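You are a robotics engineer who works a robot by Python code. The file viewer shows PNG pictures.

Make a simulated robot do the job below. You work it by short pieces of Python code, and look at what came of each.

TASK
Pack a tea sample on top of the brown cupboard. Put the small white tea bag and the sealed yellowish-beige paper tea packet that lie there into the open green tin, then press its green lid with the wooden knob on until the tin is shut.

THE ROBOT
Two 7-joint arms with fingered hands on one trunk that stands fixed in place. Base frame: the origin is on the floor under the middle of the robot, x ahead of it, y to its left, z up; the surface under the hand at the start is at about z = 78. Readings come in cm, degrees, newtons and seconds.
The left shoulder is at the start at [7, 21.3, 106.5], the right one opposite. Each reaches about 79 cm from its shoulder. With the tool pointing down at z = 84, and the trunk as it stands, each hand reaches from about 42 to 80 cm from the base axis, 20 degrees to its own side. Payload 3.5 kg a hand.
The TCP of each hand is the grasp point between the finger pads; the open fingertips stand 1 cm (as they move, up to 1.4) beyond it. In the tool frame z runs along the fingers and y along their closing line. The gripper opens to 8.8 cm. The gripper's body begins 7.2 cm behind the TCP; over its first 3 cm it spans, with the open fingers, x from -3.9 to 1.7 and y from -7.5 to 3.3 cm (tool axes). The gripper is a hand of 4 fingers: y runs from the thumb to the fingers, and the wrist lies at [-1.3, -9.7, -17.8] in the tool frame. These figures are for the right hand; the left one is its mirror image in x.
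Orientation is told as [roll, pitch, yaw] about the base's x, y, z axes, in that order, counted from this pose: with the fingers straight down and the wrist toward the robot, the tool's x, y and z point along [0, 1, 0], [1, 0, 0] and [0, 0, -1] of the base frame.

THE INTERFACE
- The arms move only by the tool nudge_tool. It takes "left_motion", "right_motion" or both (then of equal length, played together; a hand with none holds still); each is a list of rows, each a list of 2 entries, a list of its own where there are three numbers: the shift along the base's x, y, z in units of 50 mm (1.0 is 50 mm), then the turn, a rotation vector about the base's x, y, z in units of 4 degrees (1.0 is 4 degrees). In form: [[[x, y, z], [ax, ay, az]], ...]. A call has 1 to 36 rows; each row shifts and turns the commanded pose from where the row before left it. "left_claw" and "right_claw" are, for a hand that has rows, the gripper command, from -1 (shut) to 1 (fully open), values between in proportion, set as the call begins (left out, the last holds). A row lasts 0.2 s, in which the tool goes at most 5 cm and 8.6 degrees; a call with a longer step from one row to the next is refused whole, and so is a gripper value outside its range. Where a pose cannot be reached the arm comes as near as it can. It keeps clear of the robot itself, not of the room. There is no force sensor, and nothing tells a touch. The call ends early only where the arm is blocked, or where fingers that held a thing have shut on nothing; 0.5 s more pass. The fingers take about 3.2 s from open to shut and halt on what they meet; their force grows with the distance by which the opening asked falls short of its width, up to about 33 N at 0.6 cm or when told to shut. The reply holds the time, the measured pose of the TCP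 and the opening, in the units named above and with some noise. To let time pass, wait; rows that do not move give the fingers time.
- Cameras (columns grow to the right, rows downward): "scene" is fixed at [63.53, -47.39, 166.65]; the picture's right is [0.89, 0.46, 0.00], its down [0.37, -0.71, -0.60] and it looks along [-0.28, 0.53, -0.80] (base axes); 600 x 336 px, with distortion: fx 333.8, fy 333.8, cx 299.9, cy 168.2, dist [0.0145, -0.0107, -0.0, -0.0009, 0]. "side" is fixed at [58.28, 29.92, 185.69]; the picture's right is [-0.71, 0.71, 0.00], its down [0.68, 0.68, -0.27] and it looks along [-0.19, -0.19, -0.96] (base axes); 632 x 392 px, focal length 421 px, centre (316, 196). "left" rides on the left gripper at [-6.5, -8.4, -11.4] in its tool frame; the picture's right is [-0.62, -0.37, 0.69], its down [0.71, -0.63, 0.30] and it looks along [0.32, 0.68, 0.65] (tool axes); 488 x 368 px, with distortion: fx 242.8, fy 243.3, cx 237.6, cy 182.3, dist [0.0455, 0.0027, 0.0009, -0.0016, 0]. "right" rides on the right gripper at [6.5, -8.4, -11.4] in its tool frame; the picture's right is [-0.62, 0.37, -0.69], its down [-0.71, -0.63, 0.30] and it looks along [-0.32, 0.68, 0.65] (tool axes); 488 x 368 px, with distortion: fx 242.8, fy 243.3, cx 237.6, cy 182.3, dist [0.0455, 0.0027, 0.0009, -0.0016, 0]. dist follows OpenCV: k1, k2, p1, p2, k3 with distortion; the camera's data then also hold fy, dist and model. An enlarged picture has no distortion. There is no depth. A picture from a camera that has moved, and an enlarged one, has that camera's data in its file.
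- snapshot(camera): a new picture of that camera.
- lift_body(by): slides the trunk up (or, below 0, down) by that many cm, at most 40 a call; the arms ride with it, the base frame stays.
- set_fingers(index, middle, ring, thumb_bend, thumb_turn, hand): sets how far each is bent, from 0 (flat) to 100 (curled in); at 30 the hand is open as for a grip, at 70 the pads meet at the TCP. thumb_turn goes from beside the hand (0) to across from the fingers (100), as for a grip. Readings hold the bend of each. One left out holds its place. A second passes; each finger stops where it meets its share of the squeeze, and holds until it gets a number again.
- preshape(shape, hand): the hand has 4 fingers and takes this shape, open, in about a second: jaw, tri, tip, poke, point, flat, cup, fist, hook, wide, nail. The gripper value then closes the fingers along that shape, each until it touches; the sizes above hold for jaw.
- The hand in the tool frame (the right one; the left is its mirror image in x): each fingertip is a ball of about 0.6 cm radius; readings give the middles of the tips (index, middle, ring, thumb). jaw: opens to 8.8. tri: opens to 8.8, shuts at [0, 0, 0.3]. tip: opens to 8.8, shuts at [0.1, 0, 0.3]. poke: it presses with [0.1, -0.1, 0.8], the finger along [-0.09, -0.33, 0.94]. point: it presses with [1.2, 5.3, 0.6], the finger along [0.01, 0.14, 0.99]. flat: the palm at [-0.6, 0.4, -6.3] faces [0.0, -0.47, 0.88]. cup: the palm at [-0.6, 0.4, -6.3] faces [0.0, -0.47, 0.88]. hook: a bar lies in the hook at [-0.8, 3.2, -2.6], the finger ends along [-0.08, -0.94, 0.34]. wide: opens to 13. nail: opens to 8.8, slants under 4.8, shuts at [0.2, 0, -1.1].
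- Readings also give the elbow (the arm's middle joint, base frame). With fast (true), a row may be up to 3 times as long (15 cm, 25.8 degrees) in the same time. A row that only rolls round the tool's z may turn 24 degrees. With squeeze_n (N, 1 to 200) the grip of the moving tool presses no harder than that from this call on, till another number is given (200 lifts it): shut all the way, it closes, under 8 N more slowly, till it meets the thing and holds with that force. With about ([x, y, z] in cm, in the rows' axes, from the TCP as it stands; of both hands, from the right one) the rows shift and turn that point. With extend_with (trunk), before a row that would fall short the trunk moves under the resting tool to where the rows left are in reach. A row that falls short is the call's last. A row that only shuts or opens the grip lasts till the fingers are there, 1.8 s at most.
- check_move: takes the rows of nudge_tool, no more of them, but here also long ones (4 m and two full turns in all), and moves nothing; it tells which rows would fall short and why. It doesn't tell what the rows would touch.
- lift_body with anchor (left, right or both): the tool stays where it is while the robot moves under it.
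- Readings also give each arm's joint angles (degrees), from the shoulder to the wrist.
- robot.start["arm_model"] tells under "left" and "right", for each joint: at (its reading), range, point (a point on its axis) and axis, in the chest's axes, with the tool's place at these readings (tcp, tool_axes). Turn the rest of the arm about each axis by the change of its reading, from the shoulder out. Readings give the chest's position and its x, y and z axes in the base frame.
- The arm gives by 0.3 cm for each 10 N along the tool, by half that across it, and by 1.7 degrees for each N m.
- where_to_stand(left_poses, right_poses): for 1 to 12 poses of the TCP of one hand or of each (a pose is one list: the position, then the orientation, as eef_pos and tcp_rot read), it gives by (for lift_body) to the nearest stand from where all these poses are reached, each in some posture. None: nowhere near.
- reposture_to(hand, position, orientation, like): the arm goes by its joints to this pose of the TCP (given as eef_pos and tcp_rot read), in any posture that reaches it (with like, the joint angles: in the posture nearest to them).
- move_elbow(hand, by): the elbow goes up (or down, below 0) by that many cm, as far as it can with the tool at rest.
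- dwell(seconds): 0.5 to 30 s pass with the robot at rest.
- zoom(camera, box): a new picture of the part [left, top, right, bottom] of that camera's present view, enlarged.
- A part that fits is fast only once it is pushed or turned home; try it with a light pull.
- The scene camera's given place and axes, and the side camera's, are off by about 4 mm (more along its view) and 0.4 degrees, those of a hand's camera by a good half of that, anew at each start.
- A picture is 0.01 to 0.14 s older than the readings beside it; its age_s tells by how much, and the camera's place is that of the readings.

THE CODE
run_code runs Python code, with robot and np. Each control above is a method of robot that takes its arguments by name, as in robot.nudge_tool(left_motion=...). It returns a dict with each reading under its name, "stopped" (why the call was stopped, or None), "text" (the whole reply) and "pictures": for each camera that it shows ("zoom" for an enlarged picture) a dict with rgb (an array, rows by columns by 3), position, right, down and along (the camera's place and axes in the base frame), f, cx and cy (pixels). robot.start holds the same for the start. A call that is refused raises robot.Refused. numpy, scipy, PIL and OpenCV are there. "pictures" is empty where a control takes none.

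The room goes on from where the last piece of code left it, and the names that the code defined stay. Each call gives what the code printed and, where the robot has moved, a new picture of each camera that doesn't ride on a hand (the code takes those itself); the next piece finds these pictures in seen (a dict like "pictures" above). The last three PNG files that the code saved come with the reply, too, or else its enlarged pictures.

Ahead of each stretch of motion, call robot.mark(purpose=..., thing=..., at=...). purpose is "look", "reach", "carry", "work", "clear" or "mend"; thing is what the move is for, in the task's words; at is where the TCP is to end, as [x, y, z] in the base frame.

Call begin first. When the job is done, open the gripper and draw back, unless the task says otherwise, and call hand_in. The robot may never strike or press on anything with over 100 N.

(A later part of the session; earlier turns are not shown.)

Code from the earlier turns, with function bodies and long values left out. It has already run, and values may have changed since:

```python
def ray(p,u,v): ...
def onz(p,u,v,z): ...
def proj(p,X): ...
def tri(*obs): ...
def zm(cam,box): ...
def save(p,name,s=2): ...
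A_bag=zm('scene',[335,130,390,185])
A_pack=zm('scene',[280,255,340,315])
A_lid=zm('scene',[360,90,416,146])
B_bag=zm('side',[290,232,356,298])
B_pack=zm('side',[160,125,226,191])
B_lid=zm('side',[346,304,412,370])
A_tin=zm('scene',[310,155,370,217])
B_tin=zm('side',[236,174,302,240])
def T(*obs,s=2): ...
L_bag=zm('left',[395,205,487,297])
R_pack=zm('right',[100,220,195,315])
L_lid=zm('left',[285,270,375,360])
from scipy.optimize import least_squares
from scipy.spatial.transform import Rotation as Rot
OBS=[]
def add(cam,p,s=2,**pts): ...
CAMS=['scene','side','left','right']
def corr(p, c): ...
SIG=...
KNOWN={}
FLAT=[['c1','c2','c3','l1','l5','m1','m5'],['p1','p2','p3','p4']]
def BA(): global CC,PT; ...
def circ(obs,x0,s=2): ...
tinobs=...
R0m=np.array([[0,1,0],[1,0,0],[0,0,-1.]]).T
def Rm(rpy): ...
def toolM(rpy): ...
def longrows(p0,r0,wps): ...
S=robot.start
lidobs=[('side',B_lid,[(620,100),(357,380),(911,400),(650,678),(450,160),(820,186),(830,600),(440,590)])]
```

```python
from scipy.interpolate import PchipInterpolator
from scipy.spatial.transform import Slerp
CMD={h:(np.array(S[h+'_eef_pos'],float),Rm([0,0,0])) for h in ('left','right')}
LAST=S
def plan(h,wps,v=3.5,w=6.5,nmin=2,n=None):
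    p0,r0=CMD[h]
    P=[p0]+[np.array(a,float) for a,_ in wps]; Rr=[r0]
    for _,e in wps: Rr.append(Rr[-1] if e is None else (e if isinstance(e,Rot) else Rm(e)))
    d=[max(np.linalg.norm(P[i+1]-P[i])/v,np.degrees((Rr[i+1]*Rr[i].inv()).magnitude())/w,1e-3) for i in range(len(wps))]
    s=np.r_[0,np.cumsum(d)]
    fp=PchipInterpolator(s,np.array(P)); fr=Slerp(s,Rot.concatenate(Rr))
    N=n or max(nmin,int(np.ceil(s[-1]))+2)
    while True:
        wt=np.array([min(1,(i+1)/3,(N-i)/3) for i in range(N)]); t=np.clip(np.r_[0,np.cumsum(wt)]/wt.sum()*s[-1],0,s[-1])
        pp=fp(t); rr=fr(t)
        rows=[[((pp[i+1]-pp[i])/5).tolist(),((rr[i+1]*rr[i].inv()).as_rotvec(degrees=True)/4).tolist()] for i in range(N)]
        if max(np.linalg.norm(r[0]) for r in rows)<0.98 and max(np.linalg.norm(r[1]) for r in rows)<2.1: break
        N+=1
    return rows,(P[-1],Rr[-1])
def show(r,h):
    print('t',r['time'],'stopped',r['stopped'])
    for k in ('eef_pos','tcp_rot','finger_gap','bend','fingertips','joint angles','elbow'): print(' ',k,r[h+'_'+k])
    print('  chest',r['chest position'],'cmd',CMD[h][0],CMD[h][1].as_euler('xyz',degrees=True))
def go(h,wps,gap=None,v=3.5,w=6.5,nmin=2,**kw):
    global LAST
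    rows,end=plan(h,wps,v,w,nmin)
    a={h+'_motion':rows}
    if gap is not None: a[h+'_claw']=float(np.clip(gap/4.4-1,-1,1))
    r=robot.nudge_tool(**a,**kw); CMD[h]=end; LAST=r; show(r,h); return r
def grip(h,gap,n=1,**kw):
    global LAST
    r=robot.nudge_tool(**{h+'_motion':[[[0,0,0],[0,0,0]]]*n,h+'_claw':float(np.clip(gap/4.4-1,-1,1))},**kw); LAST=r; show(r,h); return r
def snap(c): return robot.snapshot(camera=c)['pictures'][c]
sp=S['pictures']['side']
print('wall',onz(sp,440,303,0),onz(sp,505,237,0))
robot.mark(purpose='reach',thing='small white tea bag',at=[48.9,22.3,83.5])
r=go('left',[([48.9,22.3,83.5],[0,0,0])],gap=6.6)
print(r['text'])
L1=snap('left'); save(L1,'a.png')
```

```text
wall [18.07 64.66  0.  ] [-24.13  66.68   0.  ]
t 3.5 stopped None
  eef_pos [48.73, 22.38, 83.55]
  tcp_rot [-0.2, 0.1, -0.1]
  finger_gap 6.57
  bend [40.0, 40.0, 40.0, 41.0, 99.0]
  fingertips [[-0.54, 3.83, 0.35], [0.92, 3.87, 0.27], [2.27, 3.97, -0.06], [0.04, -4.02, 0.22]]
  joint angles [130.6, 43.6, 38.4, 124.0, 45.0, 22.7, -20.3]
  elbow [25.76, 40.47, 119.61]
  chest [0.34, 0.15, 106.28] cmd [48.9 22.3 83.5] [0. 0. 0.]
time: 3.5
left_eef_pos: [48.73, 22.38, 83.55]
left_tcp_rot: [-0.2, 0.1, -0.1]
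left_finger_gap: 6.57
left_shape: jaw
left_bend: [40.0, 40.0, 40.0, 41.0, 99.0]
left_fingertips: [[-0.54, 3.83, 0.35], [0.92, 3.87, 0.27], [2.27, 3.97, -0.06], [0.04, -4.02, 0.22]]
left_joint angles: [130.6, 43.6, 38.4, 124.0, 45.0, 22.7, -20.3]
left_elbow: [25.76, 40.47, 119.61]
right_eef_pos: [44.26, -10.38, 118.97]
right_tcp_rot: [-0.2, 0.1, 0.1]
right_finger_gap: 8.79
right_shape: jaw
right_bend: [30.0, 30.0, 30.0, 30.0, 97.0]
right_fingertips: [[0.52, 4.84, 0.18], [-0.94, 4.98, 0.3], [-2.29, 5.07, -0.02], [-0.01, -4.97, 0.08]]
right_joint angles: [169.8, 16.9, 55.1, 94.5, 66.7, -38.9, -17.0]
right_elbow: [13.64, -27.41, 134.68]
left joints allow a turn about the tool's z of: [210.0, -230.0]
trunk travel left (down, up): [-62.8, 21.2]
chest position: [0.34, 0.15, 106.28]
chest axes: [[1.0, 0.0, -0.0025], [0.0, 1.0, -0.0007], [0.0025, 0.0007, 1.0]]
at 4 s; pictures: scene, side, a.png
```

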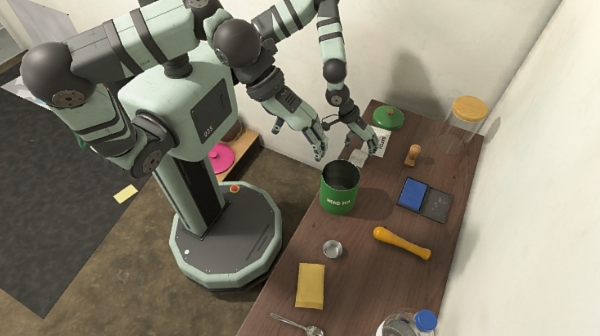

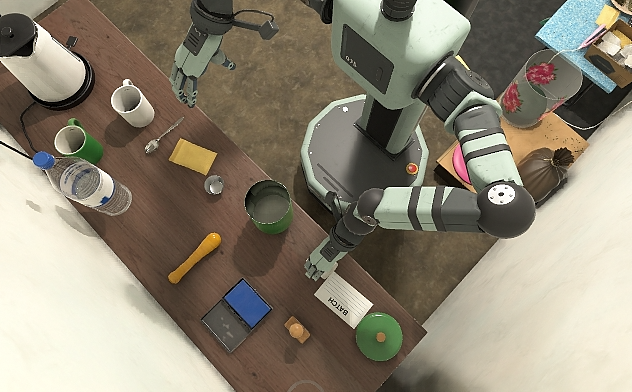

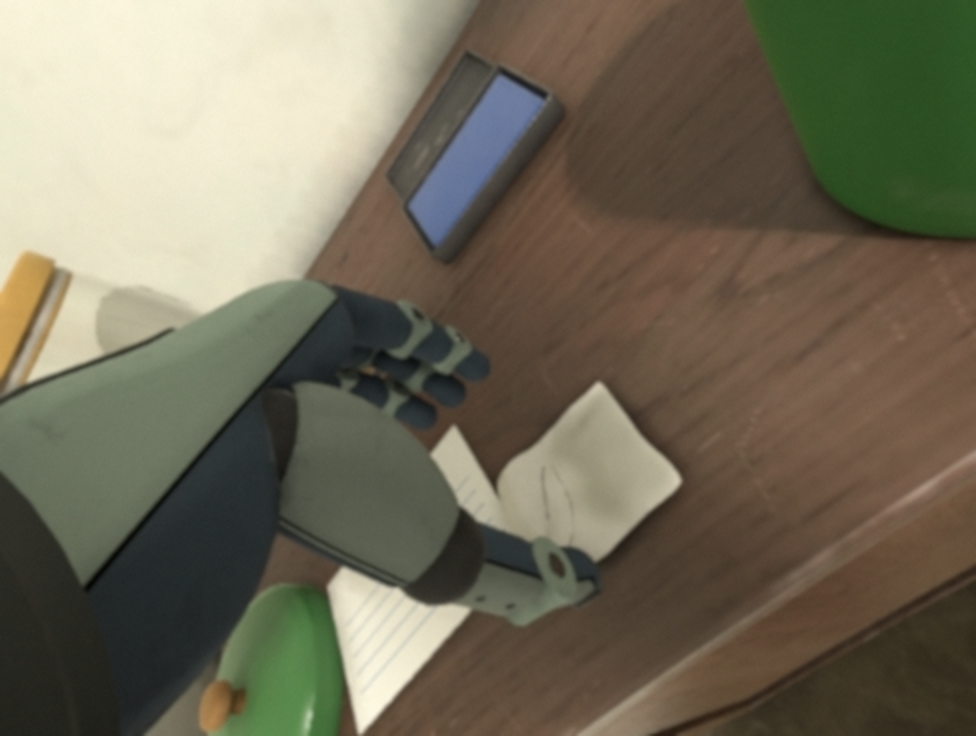

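```python
L1b=zm('left',[215,175,355,295]); L1l=zm('left',[85,275,205,367]); A1=zm('scene',[335,115,395,175])
save(L1b,'a.png');save(L1l,'b.png');save(A1,'c.png')
```

```text
at 4 s; pictures: a.png, b.png, c.png
```

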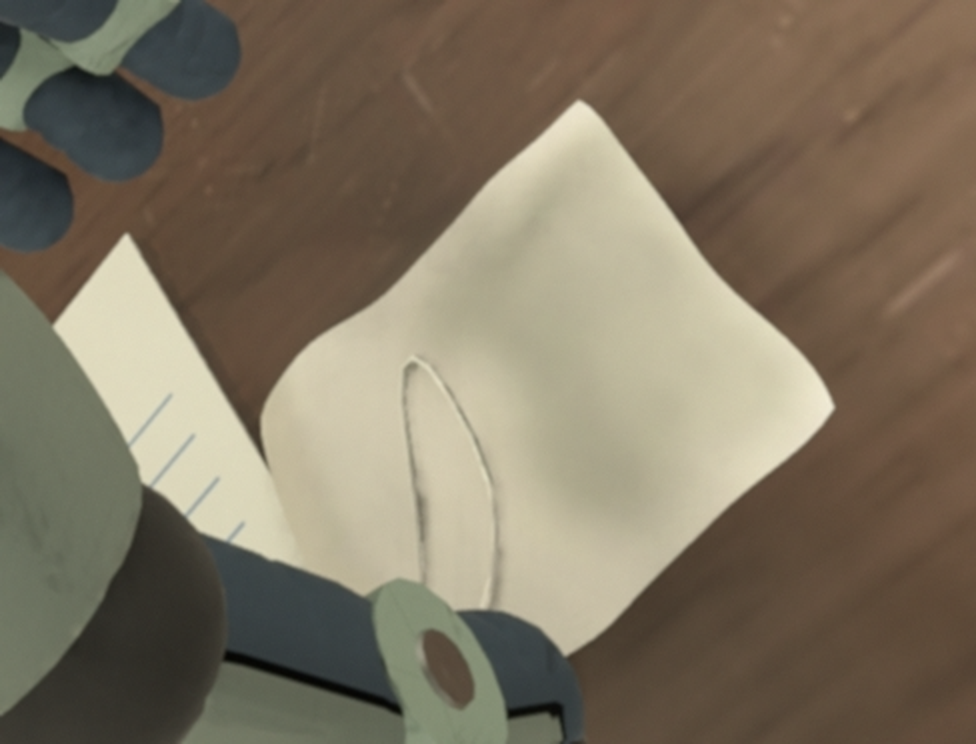

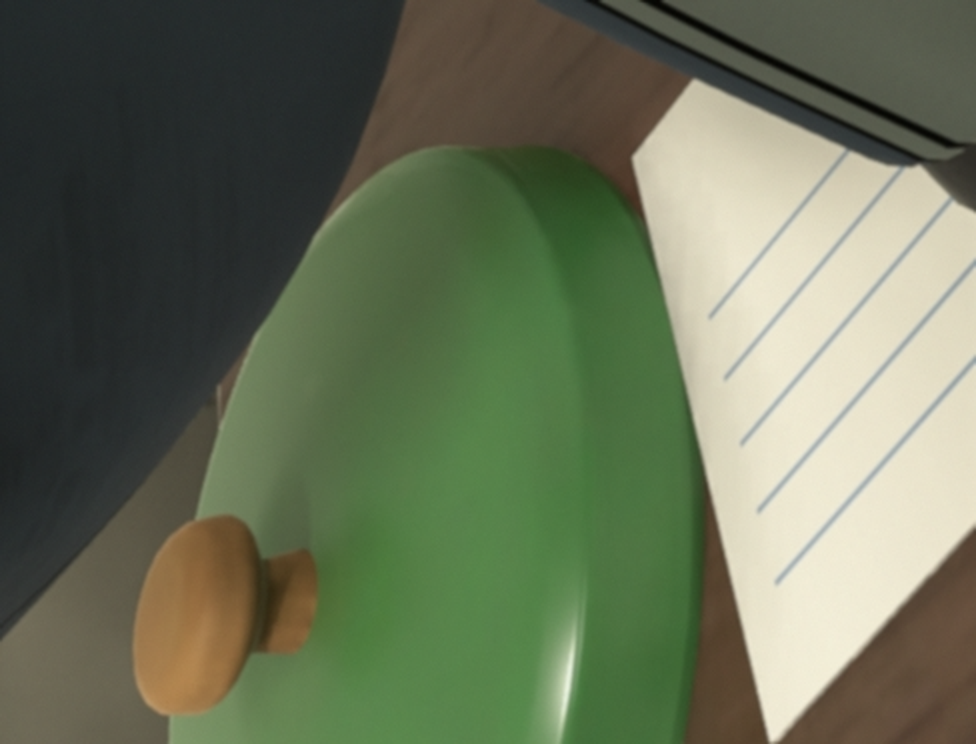

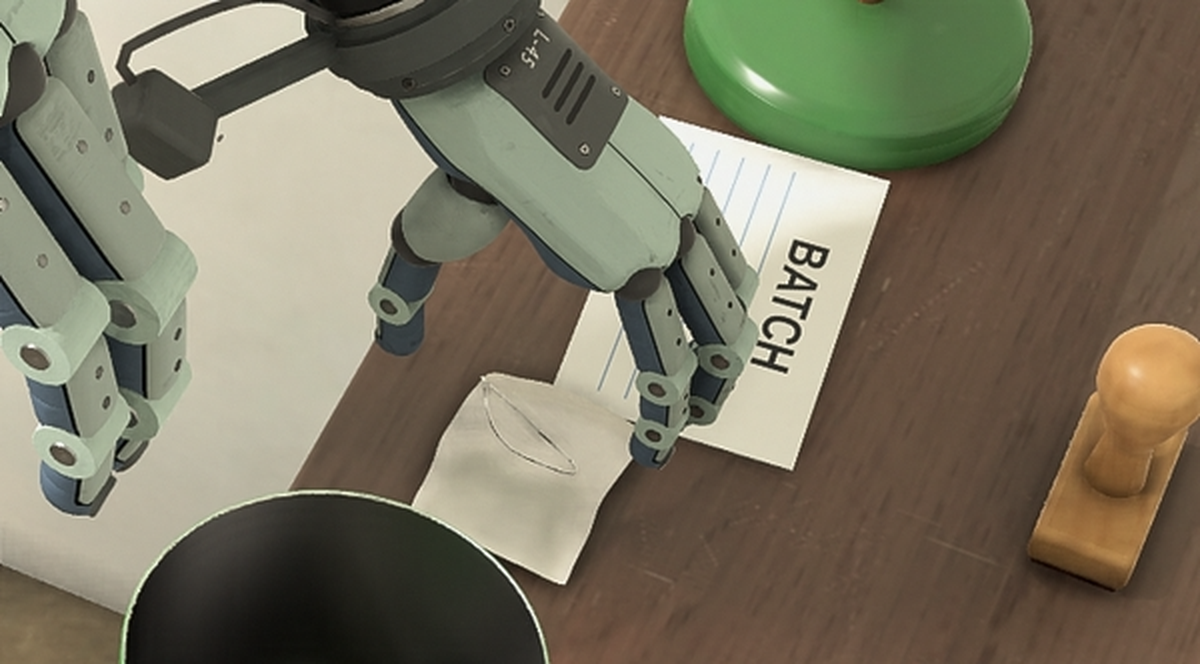

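```python
add('left',L1b,c3=(128,233),b1=(580,100),b2=(835,407),loop=(413,357),m1=(172,394),s1=(851,116),s2=(418,90))
add('left',L_bag,s1=(933,207),s2=(486,153))
add('side',B_bag,s2=(420,482))
add('left',L1l,c1=(631,158),l1=(709,318),l5=(776,584),knob=(198,615))
FLAT.append(['s1','s2'])
BA()
print(circ(tinobs,[50,3,92,5.7]))
print('tips',proj(corr(L1,CC['left']),np.array(LAST['left_eef_pos'])+np.array(LAST['left_fingertips'])@toolM(LAST['left_tcp_rot']).T)*2)
print('tips',proj(corr(A1,CC['scene']),np.array(LAST['left_eef_pos'])+np.array(LAST['left_fingertips'])@toolM(LAST['left_tcp_rot']).T)*2)
```

```text
cost 6.896415476907883
scene [ 0.03  0.04  0.33 -0.26  0.02  0.25]
side [-0.    0.07 -0.   -0.19 -0.06 -0.12]
left [-0.03 -0.05 -0.1  -0.    0.02 -0.01]
right [-0.03  0.02 -0.01 -0.01 -0.04 -0.01]
b1 [51.39 19.48 78.48] [0.15 0.12 0.17]
b2 [46.35 19.46 78.59] [0.15 0.12 0.21]
c1 [54.79 39.43 78.37] [0.16 0.14 0.16]
c2 [47.21 38.75 78.37] [0.16 0.14 0.16]
c3 [55.9  26.79 78.36] [0.15 0.13 0.16]
corner [42.68 52.66 78.06] [0.17 0.17 0.21]
knob [51.75 44.76 82.01] [0.16 0.14 0.16]
l1 [51.95 38.41 78.37] [0.16 0.14 0.16]
l5 [48.62 38.13 78.36] [0.16 0.14 0.16]
loop [50.18 23.32 78.79] [0.15 0.13 0.17]
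m1 [52.93 27.3  78.36] [0.15 0.13 0.16]
m5 [49.58 27.02 78.36] [0.15 0.13 0.16]
p1 [ 48.04 -18.16  78.5 ] [0.15 0.13 0.24]
p2 [ 54.46 -15.61  78.49] [0.15 0.13 0.23]
p3 [ 58.64 -26.12  78.5 ] [0.16 0.14 0.24]
p4 [ 52.24 -28.67  78.5 ] [0.16 0.15 0.24]
s1 [48.85 17.29 78.19] [0.15 0.13 0.19]
s2 [53.7  21.35 78.18] [0.15 0.13 0.18]
st [46.31 25.58 78.64] [0.15 0.14 0.19]
(array([49.  ,  4.76, 91.63,  5.24]), np.float64(0.03905231946832011))
tips [[471.81 369.54]
 [446.45 395.35]
 [418.51 415.5 ]
 [562.09 574.78]]
tips [[657.14 443.46]
 [676.69 407.29]
 [698.17 369.38]
 [412.42 330.25]]
at 4 s; pictures: none, as the robot has not moved
```

```python
robot.mark(purpose='reach',thing='small white tea bag',at=[48.9,22.4,79.1])
go('left',[([48.95,22.35,79.05],None)],v=1.5)
grip('left',0,squeeze_n=6)
L2=zm('left',[190,150,350,320]); A2=zm('scene',[335,125,395,185])
save(L2,'a.png');save(A2,'b.png')
```

```text
t 4.8 stopped None
  eef_pos [48.88, 22.26, 79.24]
  tcp_rot [-0.1, 0.1, -0.1]
  finger_gap 6.57
  bend [40.0, 40.0, 40.0, 41.0, 99.0]
  fingertips [[-0.54, 3.83, 0.35], [0.92, 3.87, 0.27], [2.27, 3.97, -0.06], [0.04, -4.02, 0.22]]
  joint angles [123.2, 42.5, 36.3, 121.6, 39.1, 28.6, -23.2]
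  elbow [27.54, 40.17, 116.95]
  chest [0.35, 0.14, 106.28] cmd [48.95 22.35 79.05] [0. 0. 0.]
t 8.0 stopped None
  eef_pos [48.86, 22.25, 79.23]
  tcp_rot [-0.2, 0.1, -0.1]
  finger_gap 0.0
  bend [70.0, 72.0, 72.0, 70.0, 100.0]
  fingertips [[-0.57, 0.08, 0.3], [1.04, -0.08, 0.31], [2.27, -0.11, 0.14], [0.05, -1.3, 0.45]]
  joint angles [123.3, 42.6, 36.4, 121.6, 39.2, 28.5, -23.2]
  elbow [27.34, 39.91, 117.27]
  chest [0.32, 0.14, 106.28] cmd [48.95 22.35 79.05] [0. 0. 0.]
at 9 s; pictures: scene, side, a.png, b.png
```

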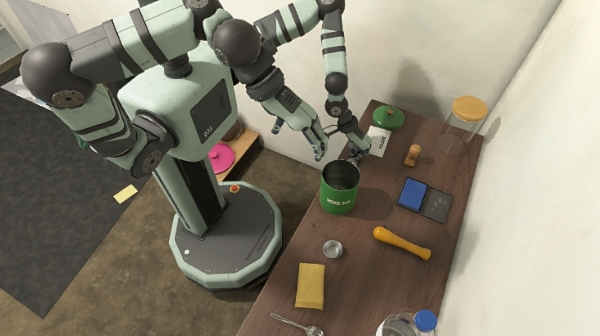

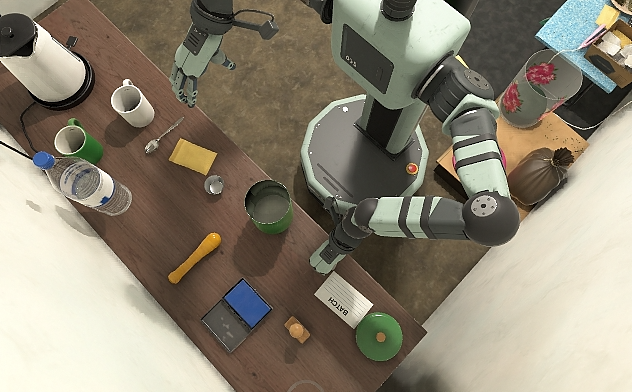

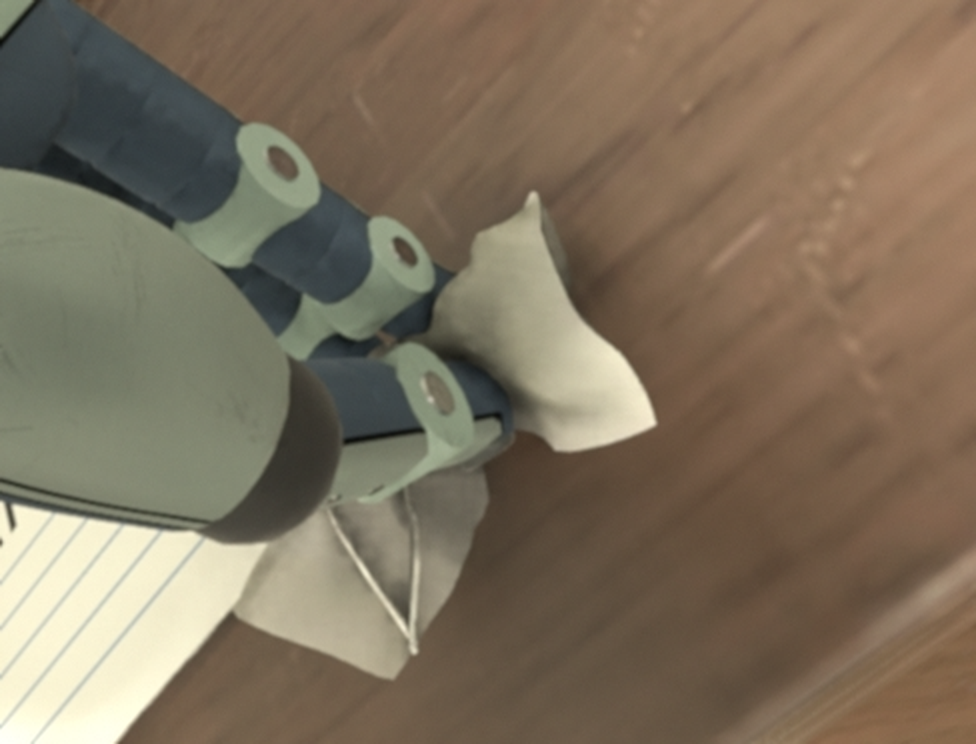

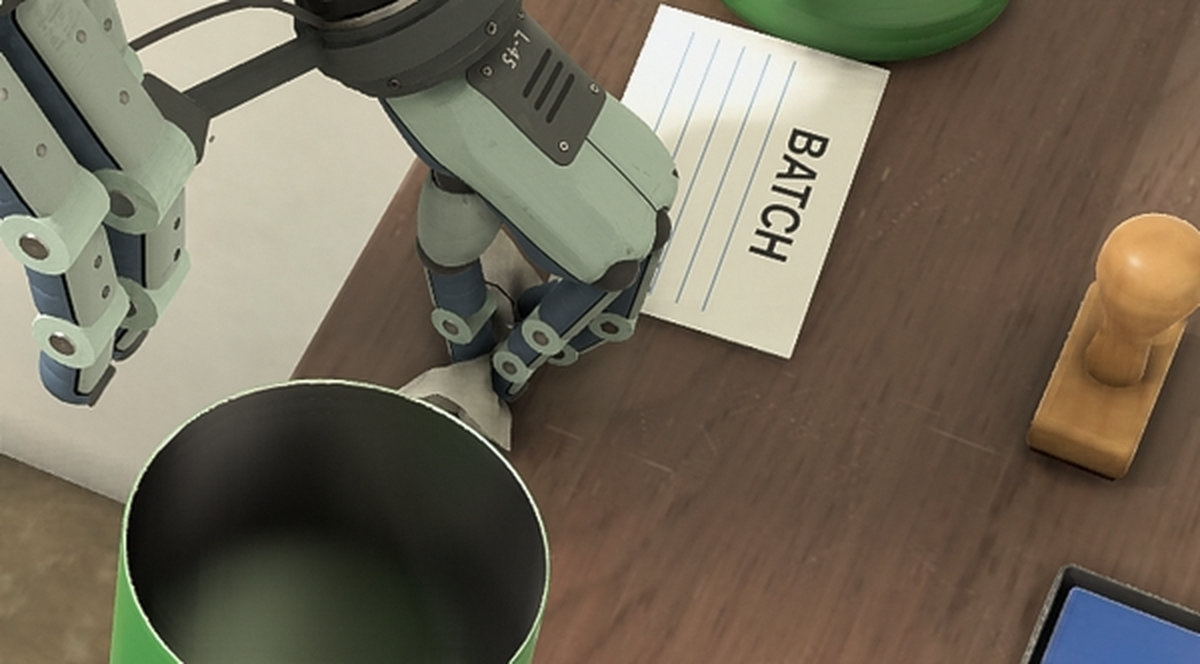

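```python
robot.mark(purpose='carry',thing='small white tea bag',at=[49.0,20.5,92])
go('left',[([48.95,22.3,83],None),([49.0,20.5,92],None)],v=2.2)
L3=snap('left'); A3=zm('scene',[325,105,405,185])
save(L3,'a.png');save(A3,'b.png')
```

```text
t 10.9 stopped None
  eef_pos [48.75, 20.51, 92.24]
  tcp_rot [-0.1, 0.1, -0.1]
  finger_gap 0.0
  bend [71.0, 72.0, 72.0, 70.0, 100.0]
  fingertips [[-0.55, -0.11, 0.15], [0.85, -0.04, 0.24], [2.27, -0.11, 0.14], [0.0, -1.2, 0.46]]
  joint angles [142.9, 40.4, 43.5, 124.0, 53.1, 8.6, -14.3]
  elbow [23.12, 38.72, 124.22]
  chest [0.32, 0.14, 106.25] cmd [49.  20.5 92. ] [0. 0. 0.]
at 11 s; pictures: scene, side, a.png, b.png
```

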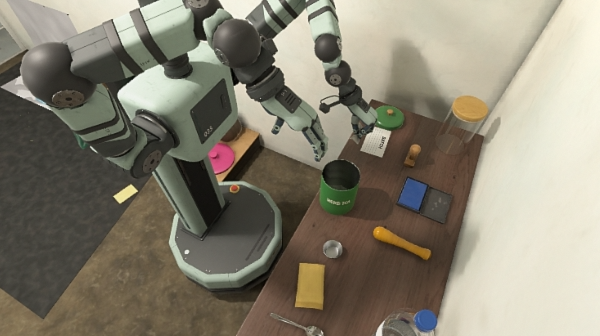

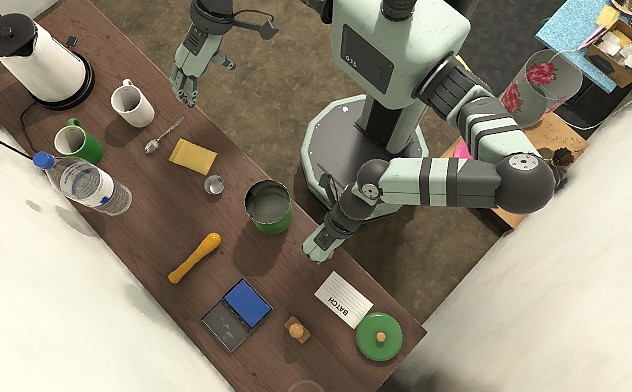

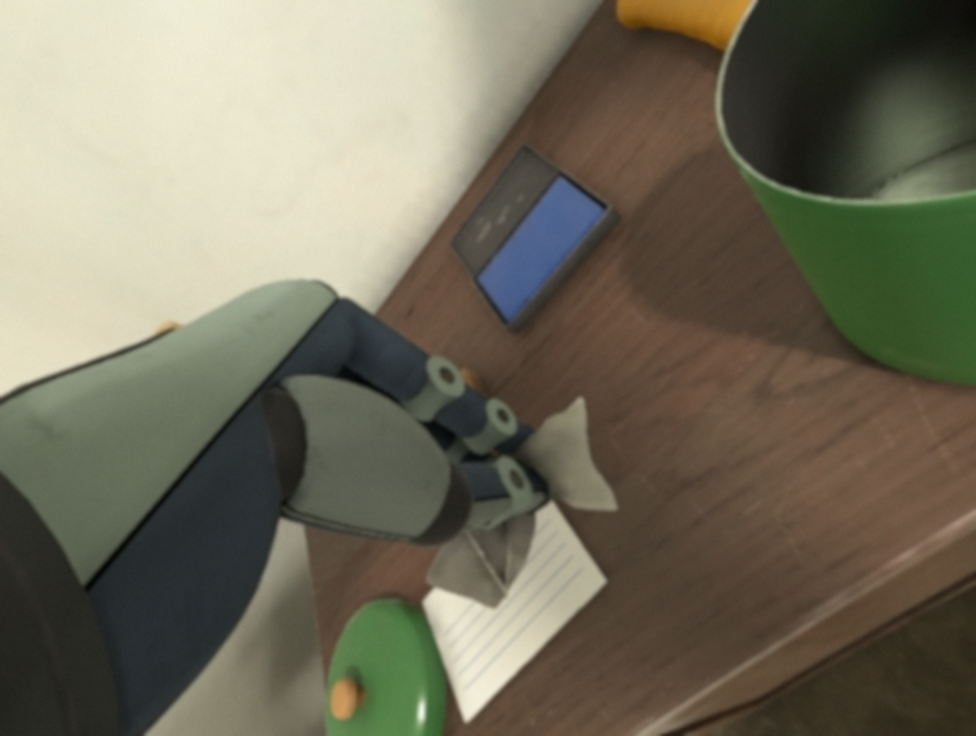

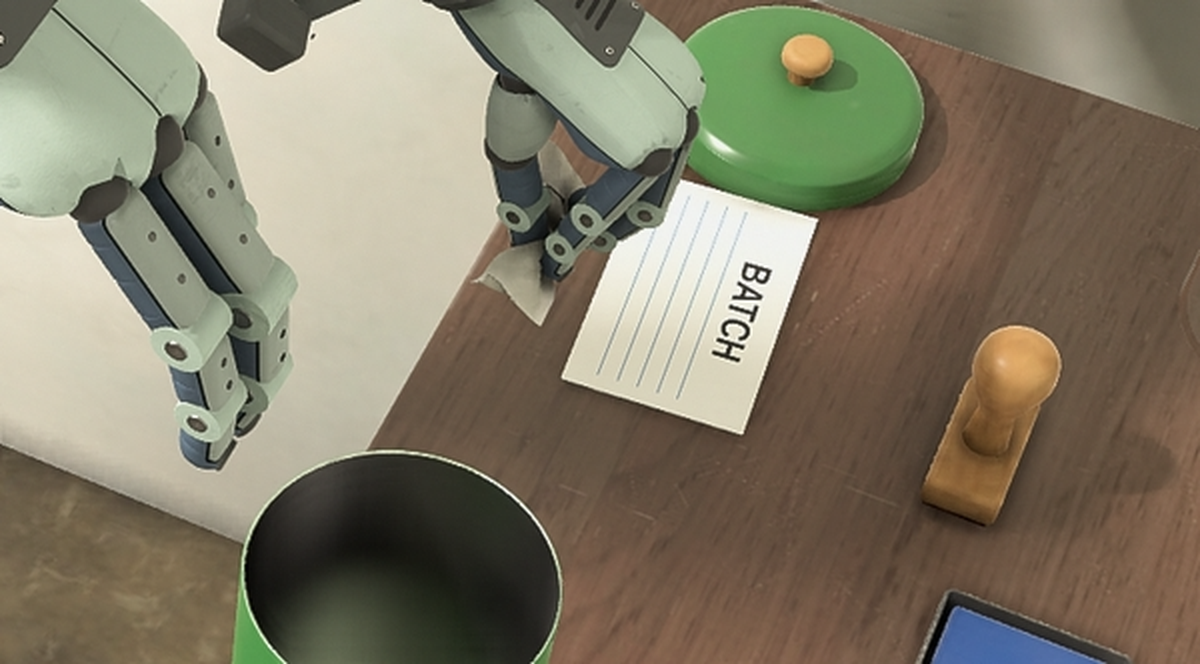

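```python
tinobs.append(('left',L3,[(718,102),(738,160),(800,193),(880,202),(960,195),(728,47),(752,4)]))
print(circ(tinobs,[50,3,92,5.7]))
robot.mark(purpose='carry',thing='small white tea bag',at=[49.1,4.2,89])
go('left',[([49.1,15.5,95.5],None),([49.2,6,96],None),([49.2,4.25,94],None),([49.2,4.2,88.8],None)],v=2.8)
L4=snap('left'); A4=zm('scene',[305,135,385,215]); B4=zm('side',[226,164,312,250])
save(L4,'a.png');save(A4,'b.png');save(B4,'c.png')
```

```text
(array([49.02,  4.78, 91.64,  5.25]), np.float64(0.07722070592064245))
t 14.2 stopped None
  eef_pos [49.21, 4.11, 89.01]
  tcp_rot [-0.1, 0.1, -0.1]
  finger_gap 0.0
  bend [71.0, 72.0, 72.0, 70.0, 100.0]
  fingertips [[-0.57, -0.11, 0.29], [0.85, -0.04, 0.24], [2.27, -0.11, 0.14], [0.0, -1.2, 0.46]]
  joint angles [132.1, 8.5, 54.2, 113.7, 55.6, 8.7, 10.8]
  elbow [29.97, 23.24, 125.09]
  chest [0.09, 0.01, 106.34] cmd [49.2  4.2 88.8] [0. 0. 0.]
at 15 s; pictures: scene, side, a.png, b.png, c.png
```

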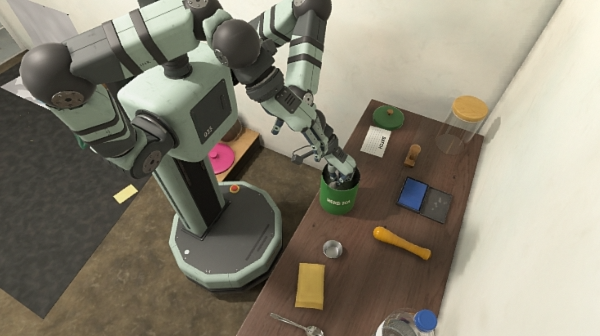

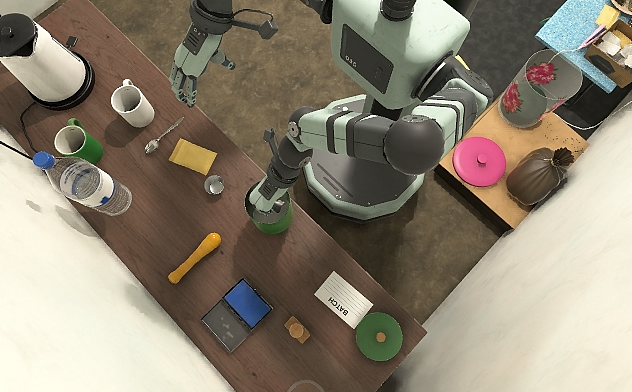

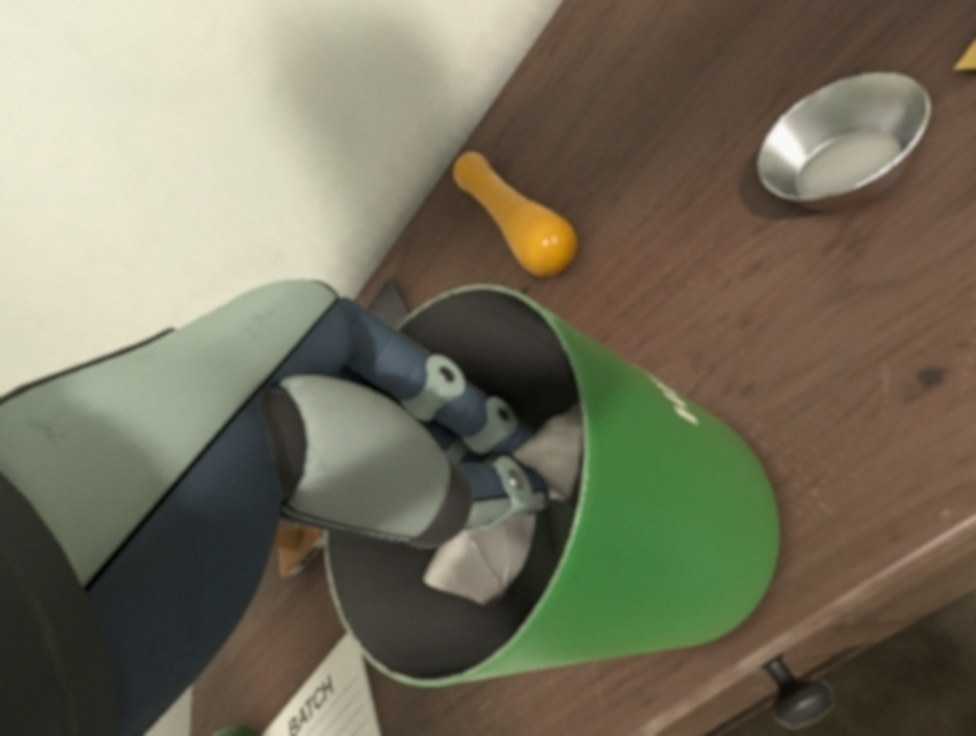

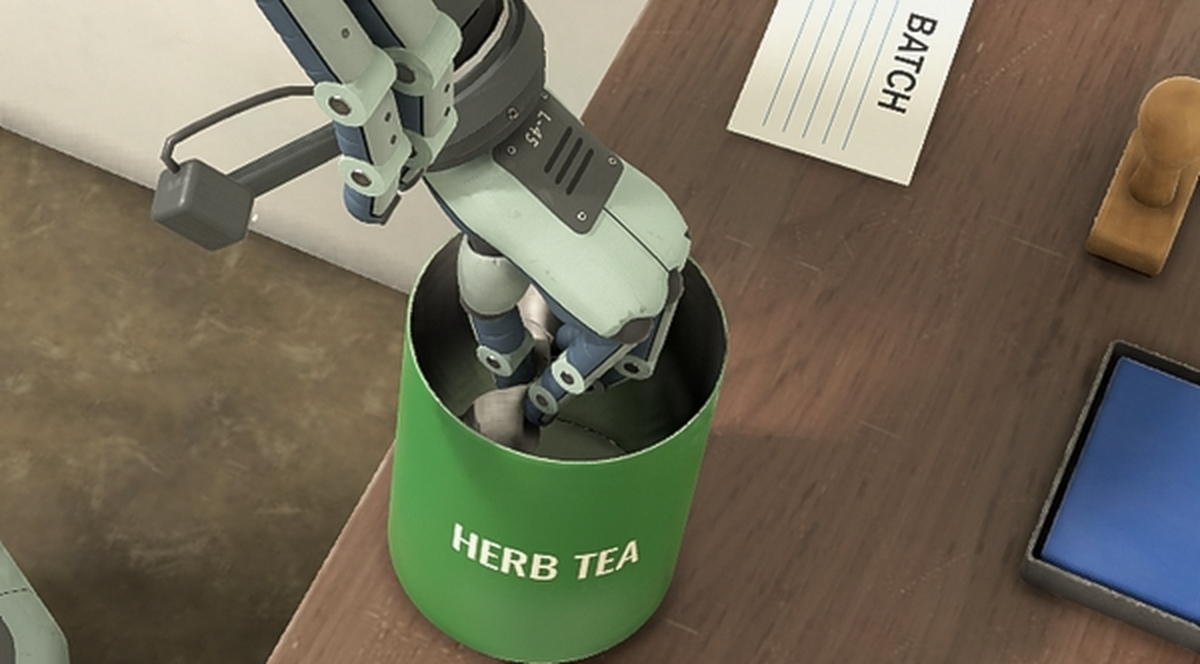

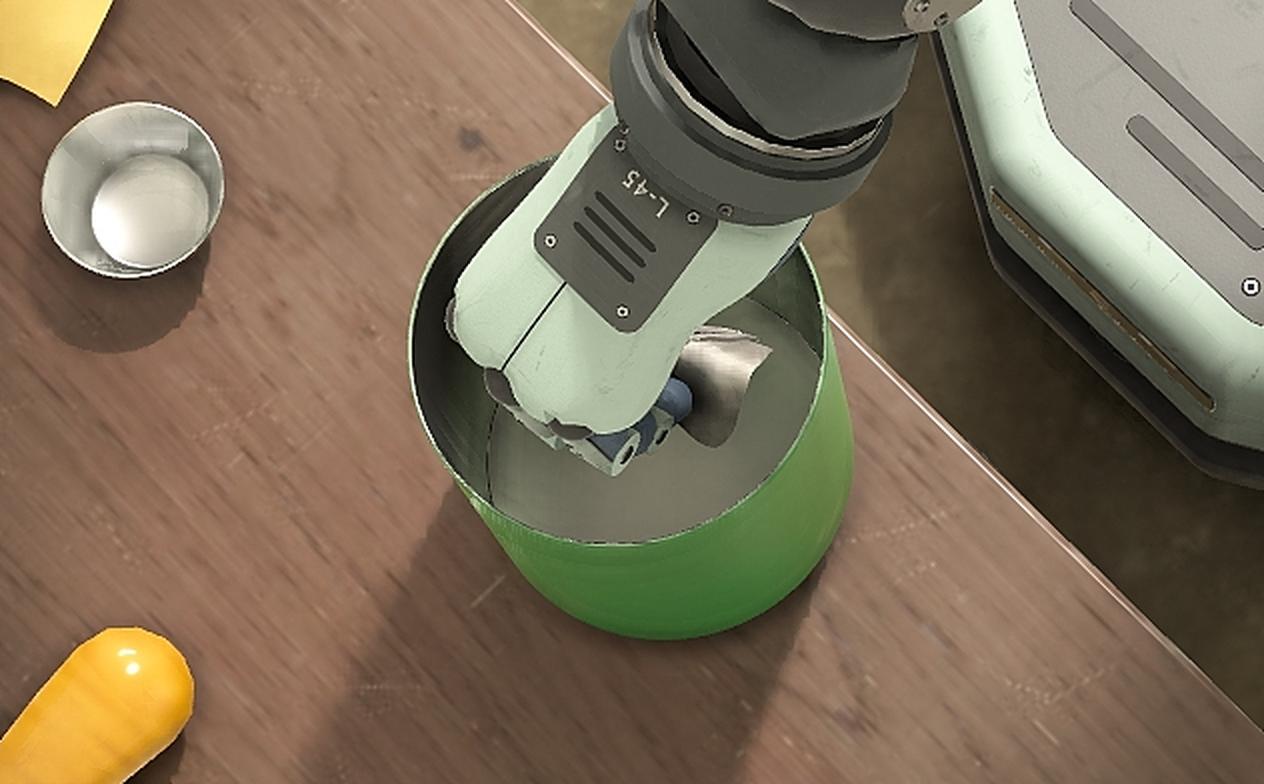

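```python
robot.mark(purpose='clear',thing='small white tea bag',at=[49.2,4.2,88.8])
grip('left',4.2)
L5=snap('left'); B5=zm('side',[226,164,312,250])
save(L5,'a.png');save(B5,'c.png')
```

```text
t 16.9 stopped None
  eef_pos [49.19, 4.11, 89.03]
  tcp_rot [-0.1, 0.0, -0.1]
  finger_gap 4.26
  bend [51.0, 51.0, 51.0, 51.0, 100.0]
  fingertips [[-0.52, 2.77, 0.23], [0.87, 2.7, 0.27], [2.23, 2.75, 0.06], [0.08, -2.75, 0.31]]
  joint angles [132.1, 8.5, 54.2, 113.7, 55.6, 8.7, 10.9]
  elbow [29.84, 23.41, 124.95]
  chest [0.07, 0.02, 106.34] cmd [49.2  4.2 88.8] [0. 0. 0.]
at 17 s; pictures: scene, side, a.png, c.png
```

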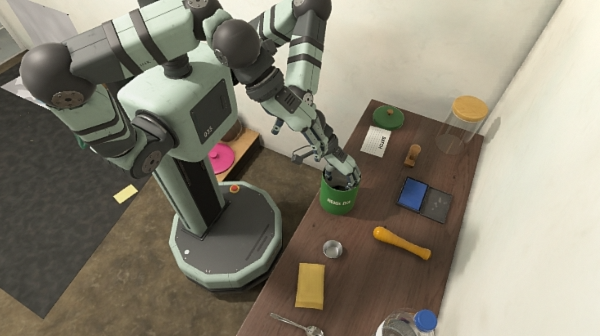

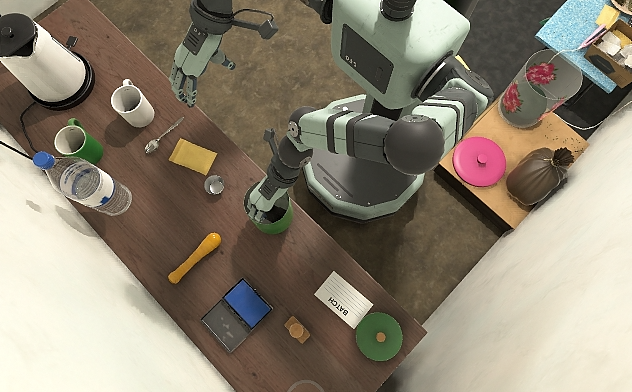

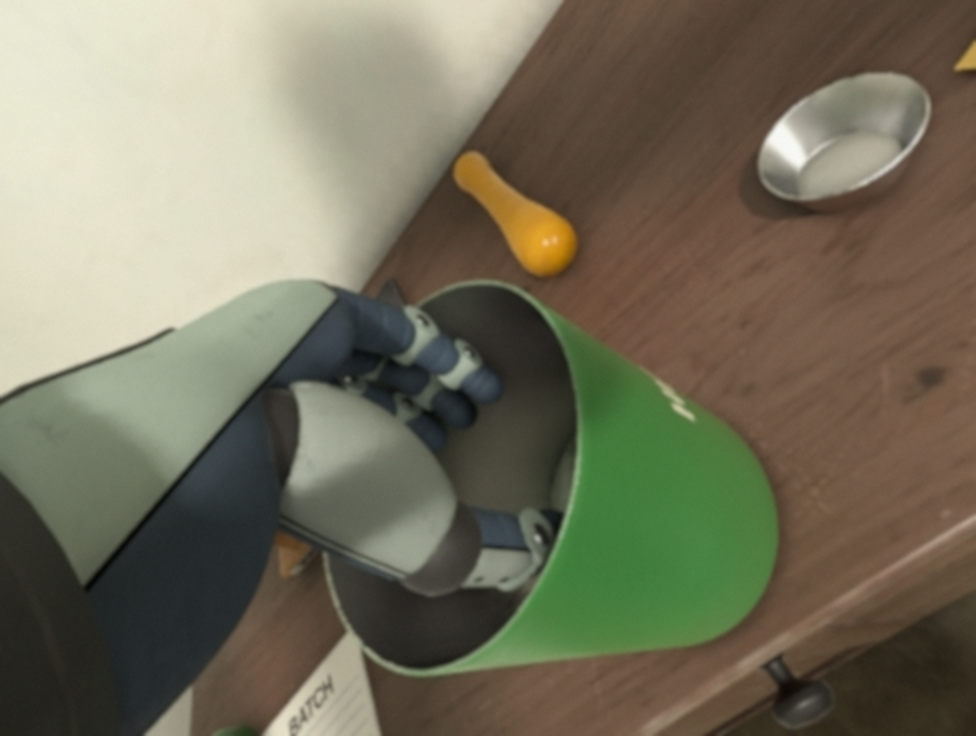

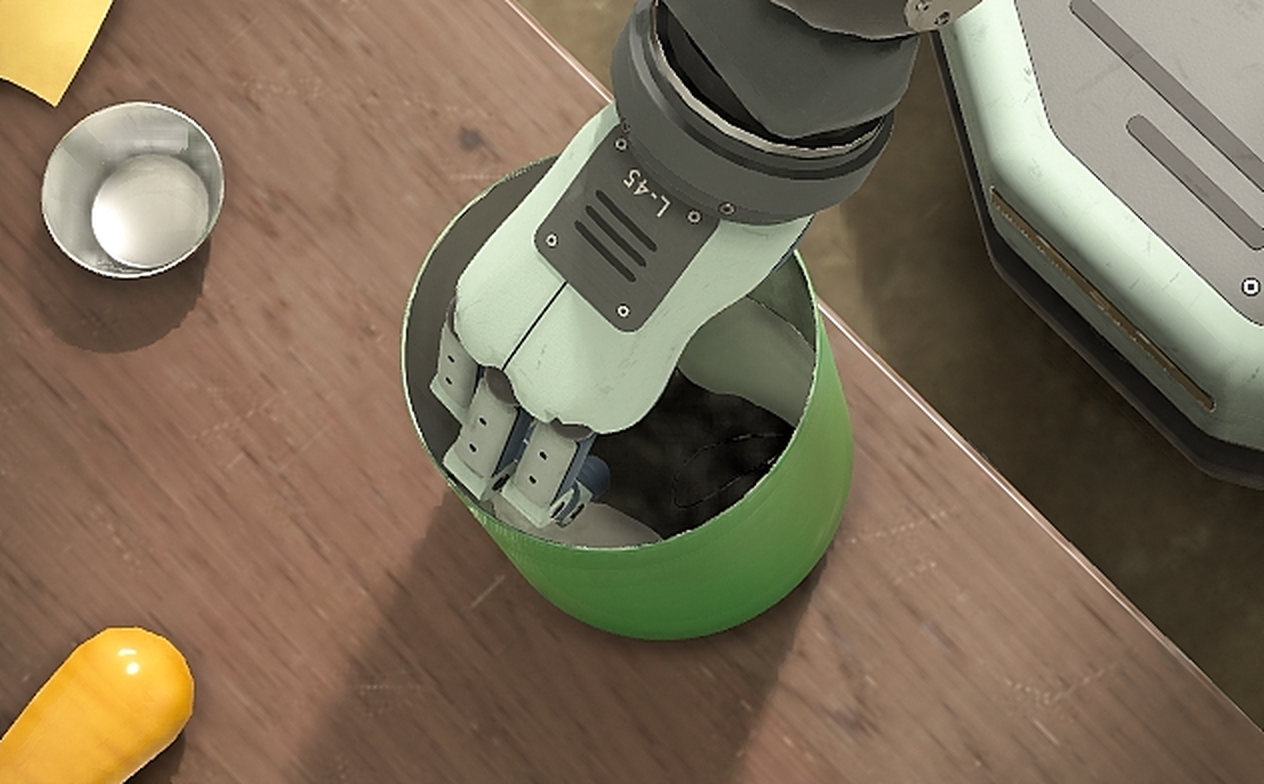

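```python
robot.mark(purpose='clear',thing='small white tea bag',at=[51.8,44.5,88])
go('left',[([48.6,4.3,90.3],None),([48.6,4.6,94],None),([48.9,10,96.5],None),([51.3,38,93.5],None),([51.8,44.5,88],None)],v=3.5)
L6=snap('left'); B6=zm('side',[236,174,302,240]); A6=zm('scene',[310,155,370,217])
save(L6,'a.png');save(B6,'c.png');save(A6,'b.png')
```

```text
t 21.1 stopped None
  eef_pos [51.78, 44.36, 88.25]
  tcp_rot [-0.2, 0.1, -0.1]
  finger_gap 4.18
  bend [51.0, 51.0, 51.0, 51.0, 100.0]
  fingertips [[-0.52, 2.77, 0.23], [0.87, 2.7, 0.27], [2.23, 2.75, 0.06], [0.08, -2.75, 0.31]]
  joint angles [146.3, 69.8, 27.6, 96.4, 45.4, -2.1, -66.3]
  elbow [15.69, 48.4, 114.5]
  chest [0.2, 0.16, 106.41] cmd [51.8 44.5 88. ] [0. 0. 0.]
at 21 s; pictures: scene, side, a.png, c.png, b.png
```

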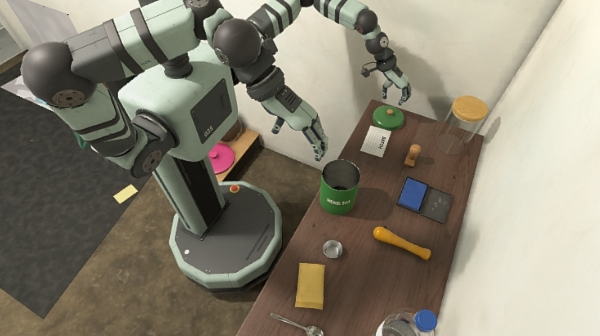

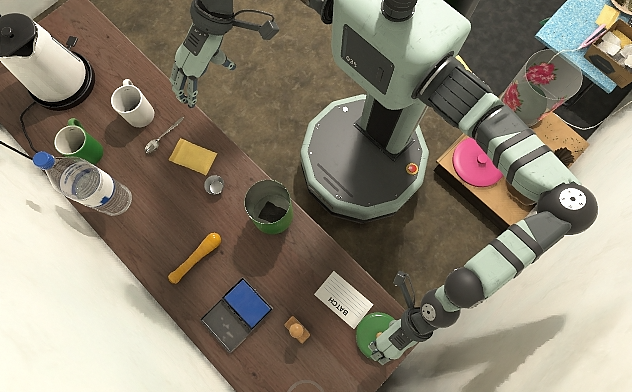

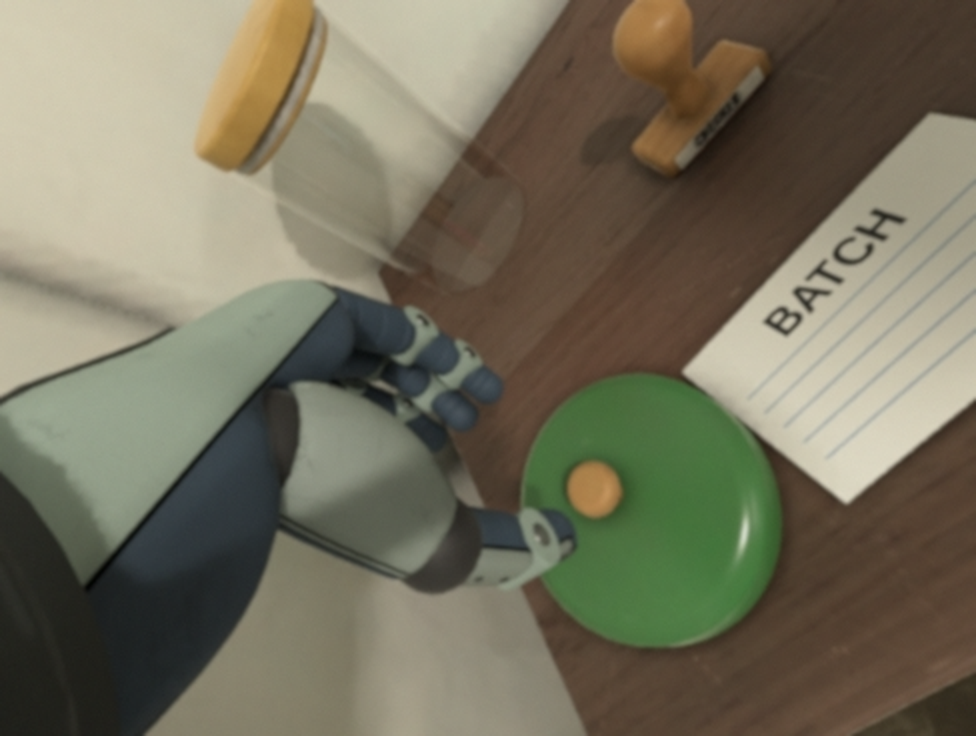

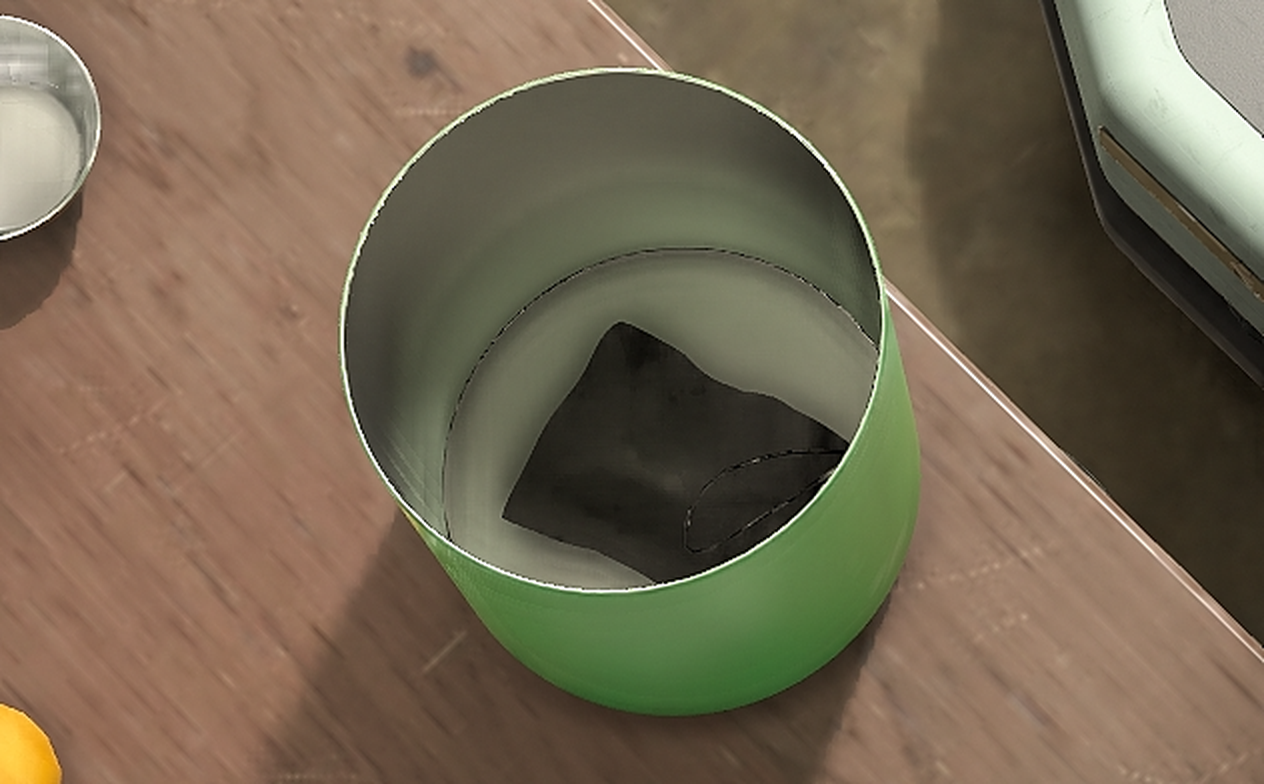

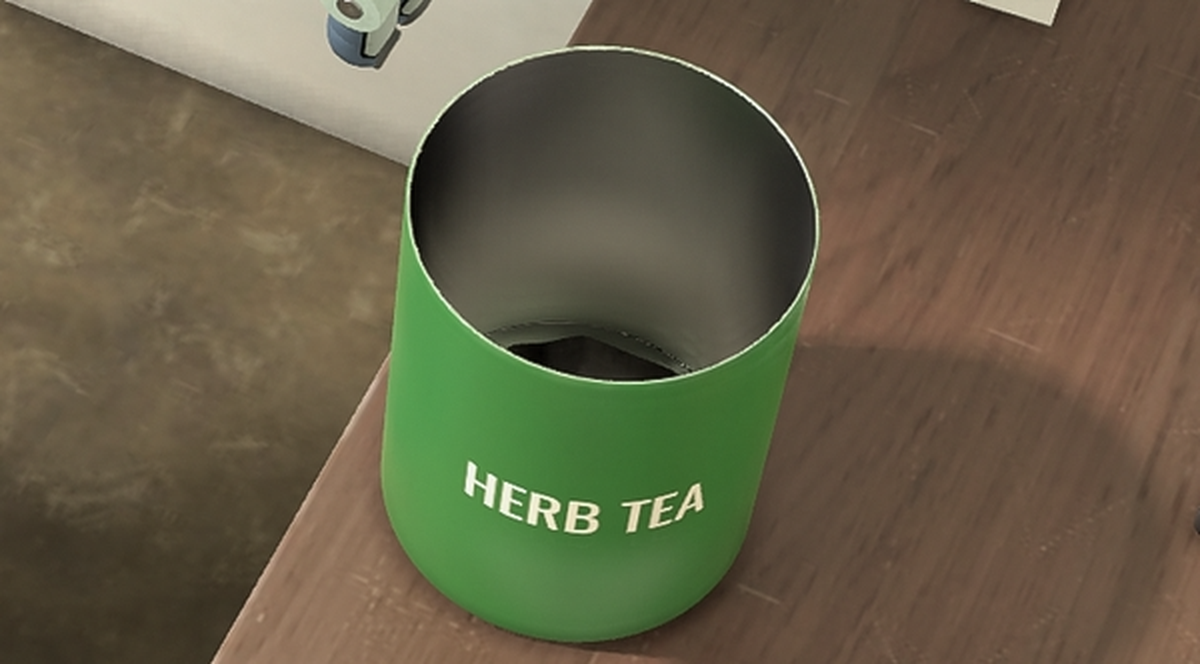

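```python
e1=(PT['p1']+PT['p2'])/2; e2=(PT['p3']+PT['p4'])/2; ax=(e2-e1)/np.linalg.norm(e2-e1)
G=e1+2.7*ax; print(G,ax,np.linalg.norm(e2-e1))
robot.mark(purpose='reach',thing='sealed paper tea packet',at=[G[0],G[1],82.5])
go('right',[([G[0]-0.3,G[1]+0.3,88],[0,0,21.7]),([G[0],G[1],82.5],None)])
R1=snap('right'); R1z=zm('right',[100,160,280,340]); A7=zm('scene',[270,235,350,315])
save(R1,'a.png');save(R1z,'b.png');save(A7,'c.png')
```

```text
[ 52.25 -19.39  78.5 ] [ 0.37 -0.93  0.  ] 11.312072203466919
t 24.9 stopped None
  eef_pos [52.18, -19.33, 82.39]
  tcp_rot [0.0, 0.1, 21.4]
  finger_gap 8.79
  bend [30.0, 30.0, 30.0, 30.0, 97.0]
  fingertips [[0.52, 4.84, 0.18], [-0.94, 4.98, 0.3], [-2.29, 5.07, -0.02], [-0.01, -4.97, 0.08]]
  joint angles [124.1, 44.3, 40.1, 113.0, 30.6, 11.8, -49.5]
  elbow [26.96, -40.42, 117.26]
  chest [0.34, 0.13, 106.45] cmd [ 52.25 -19.39  82.5 ] [ 0.   0.  21.7]
at 25 s; pictures: scene, side, a.png, b.png, c.png
```

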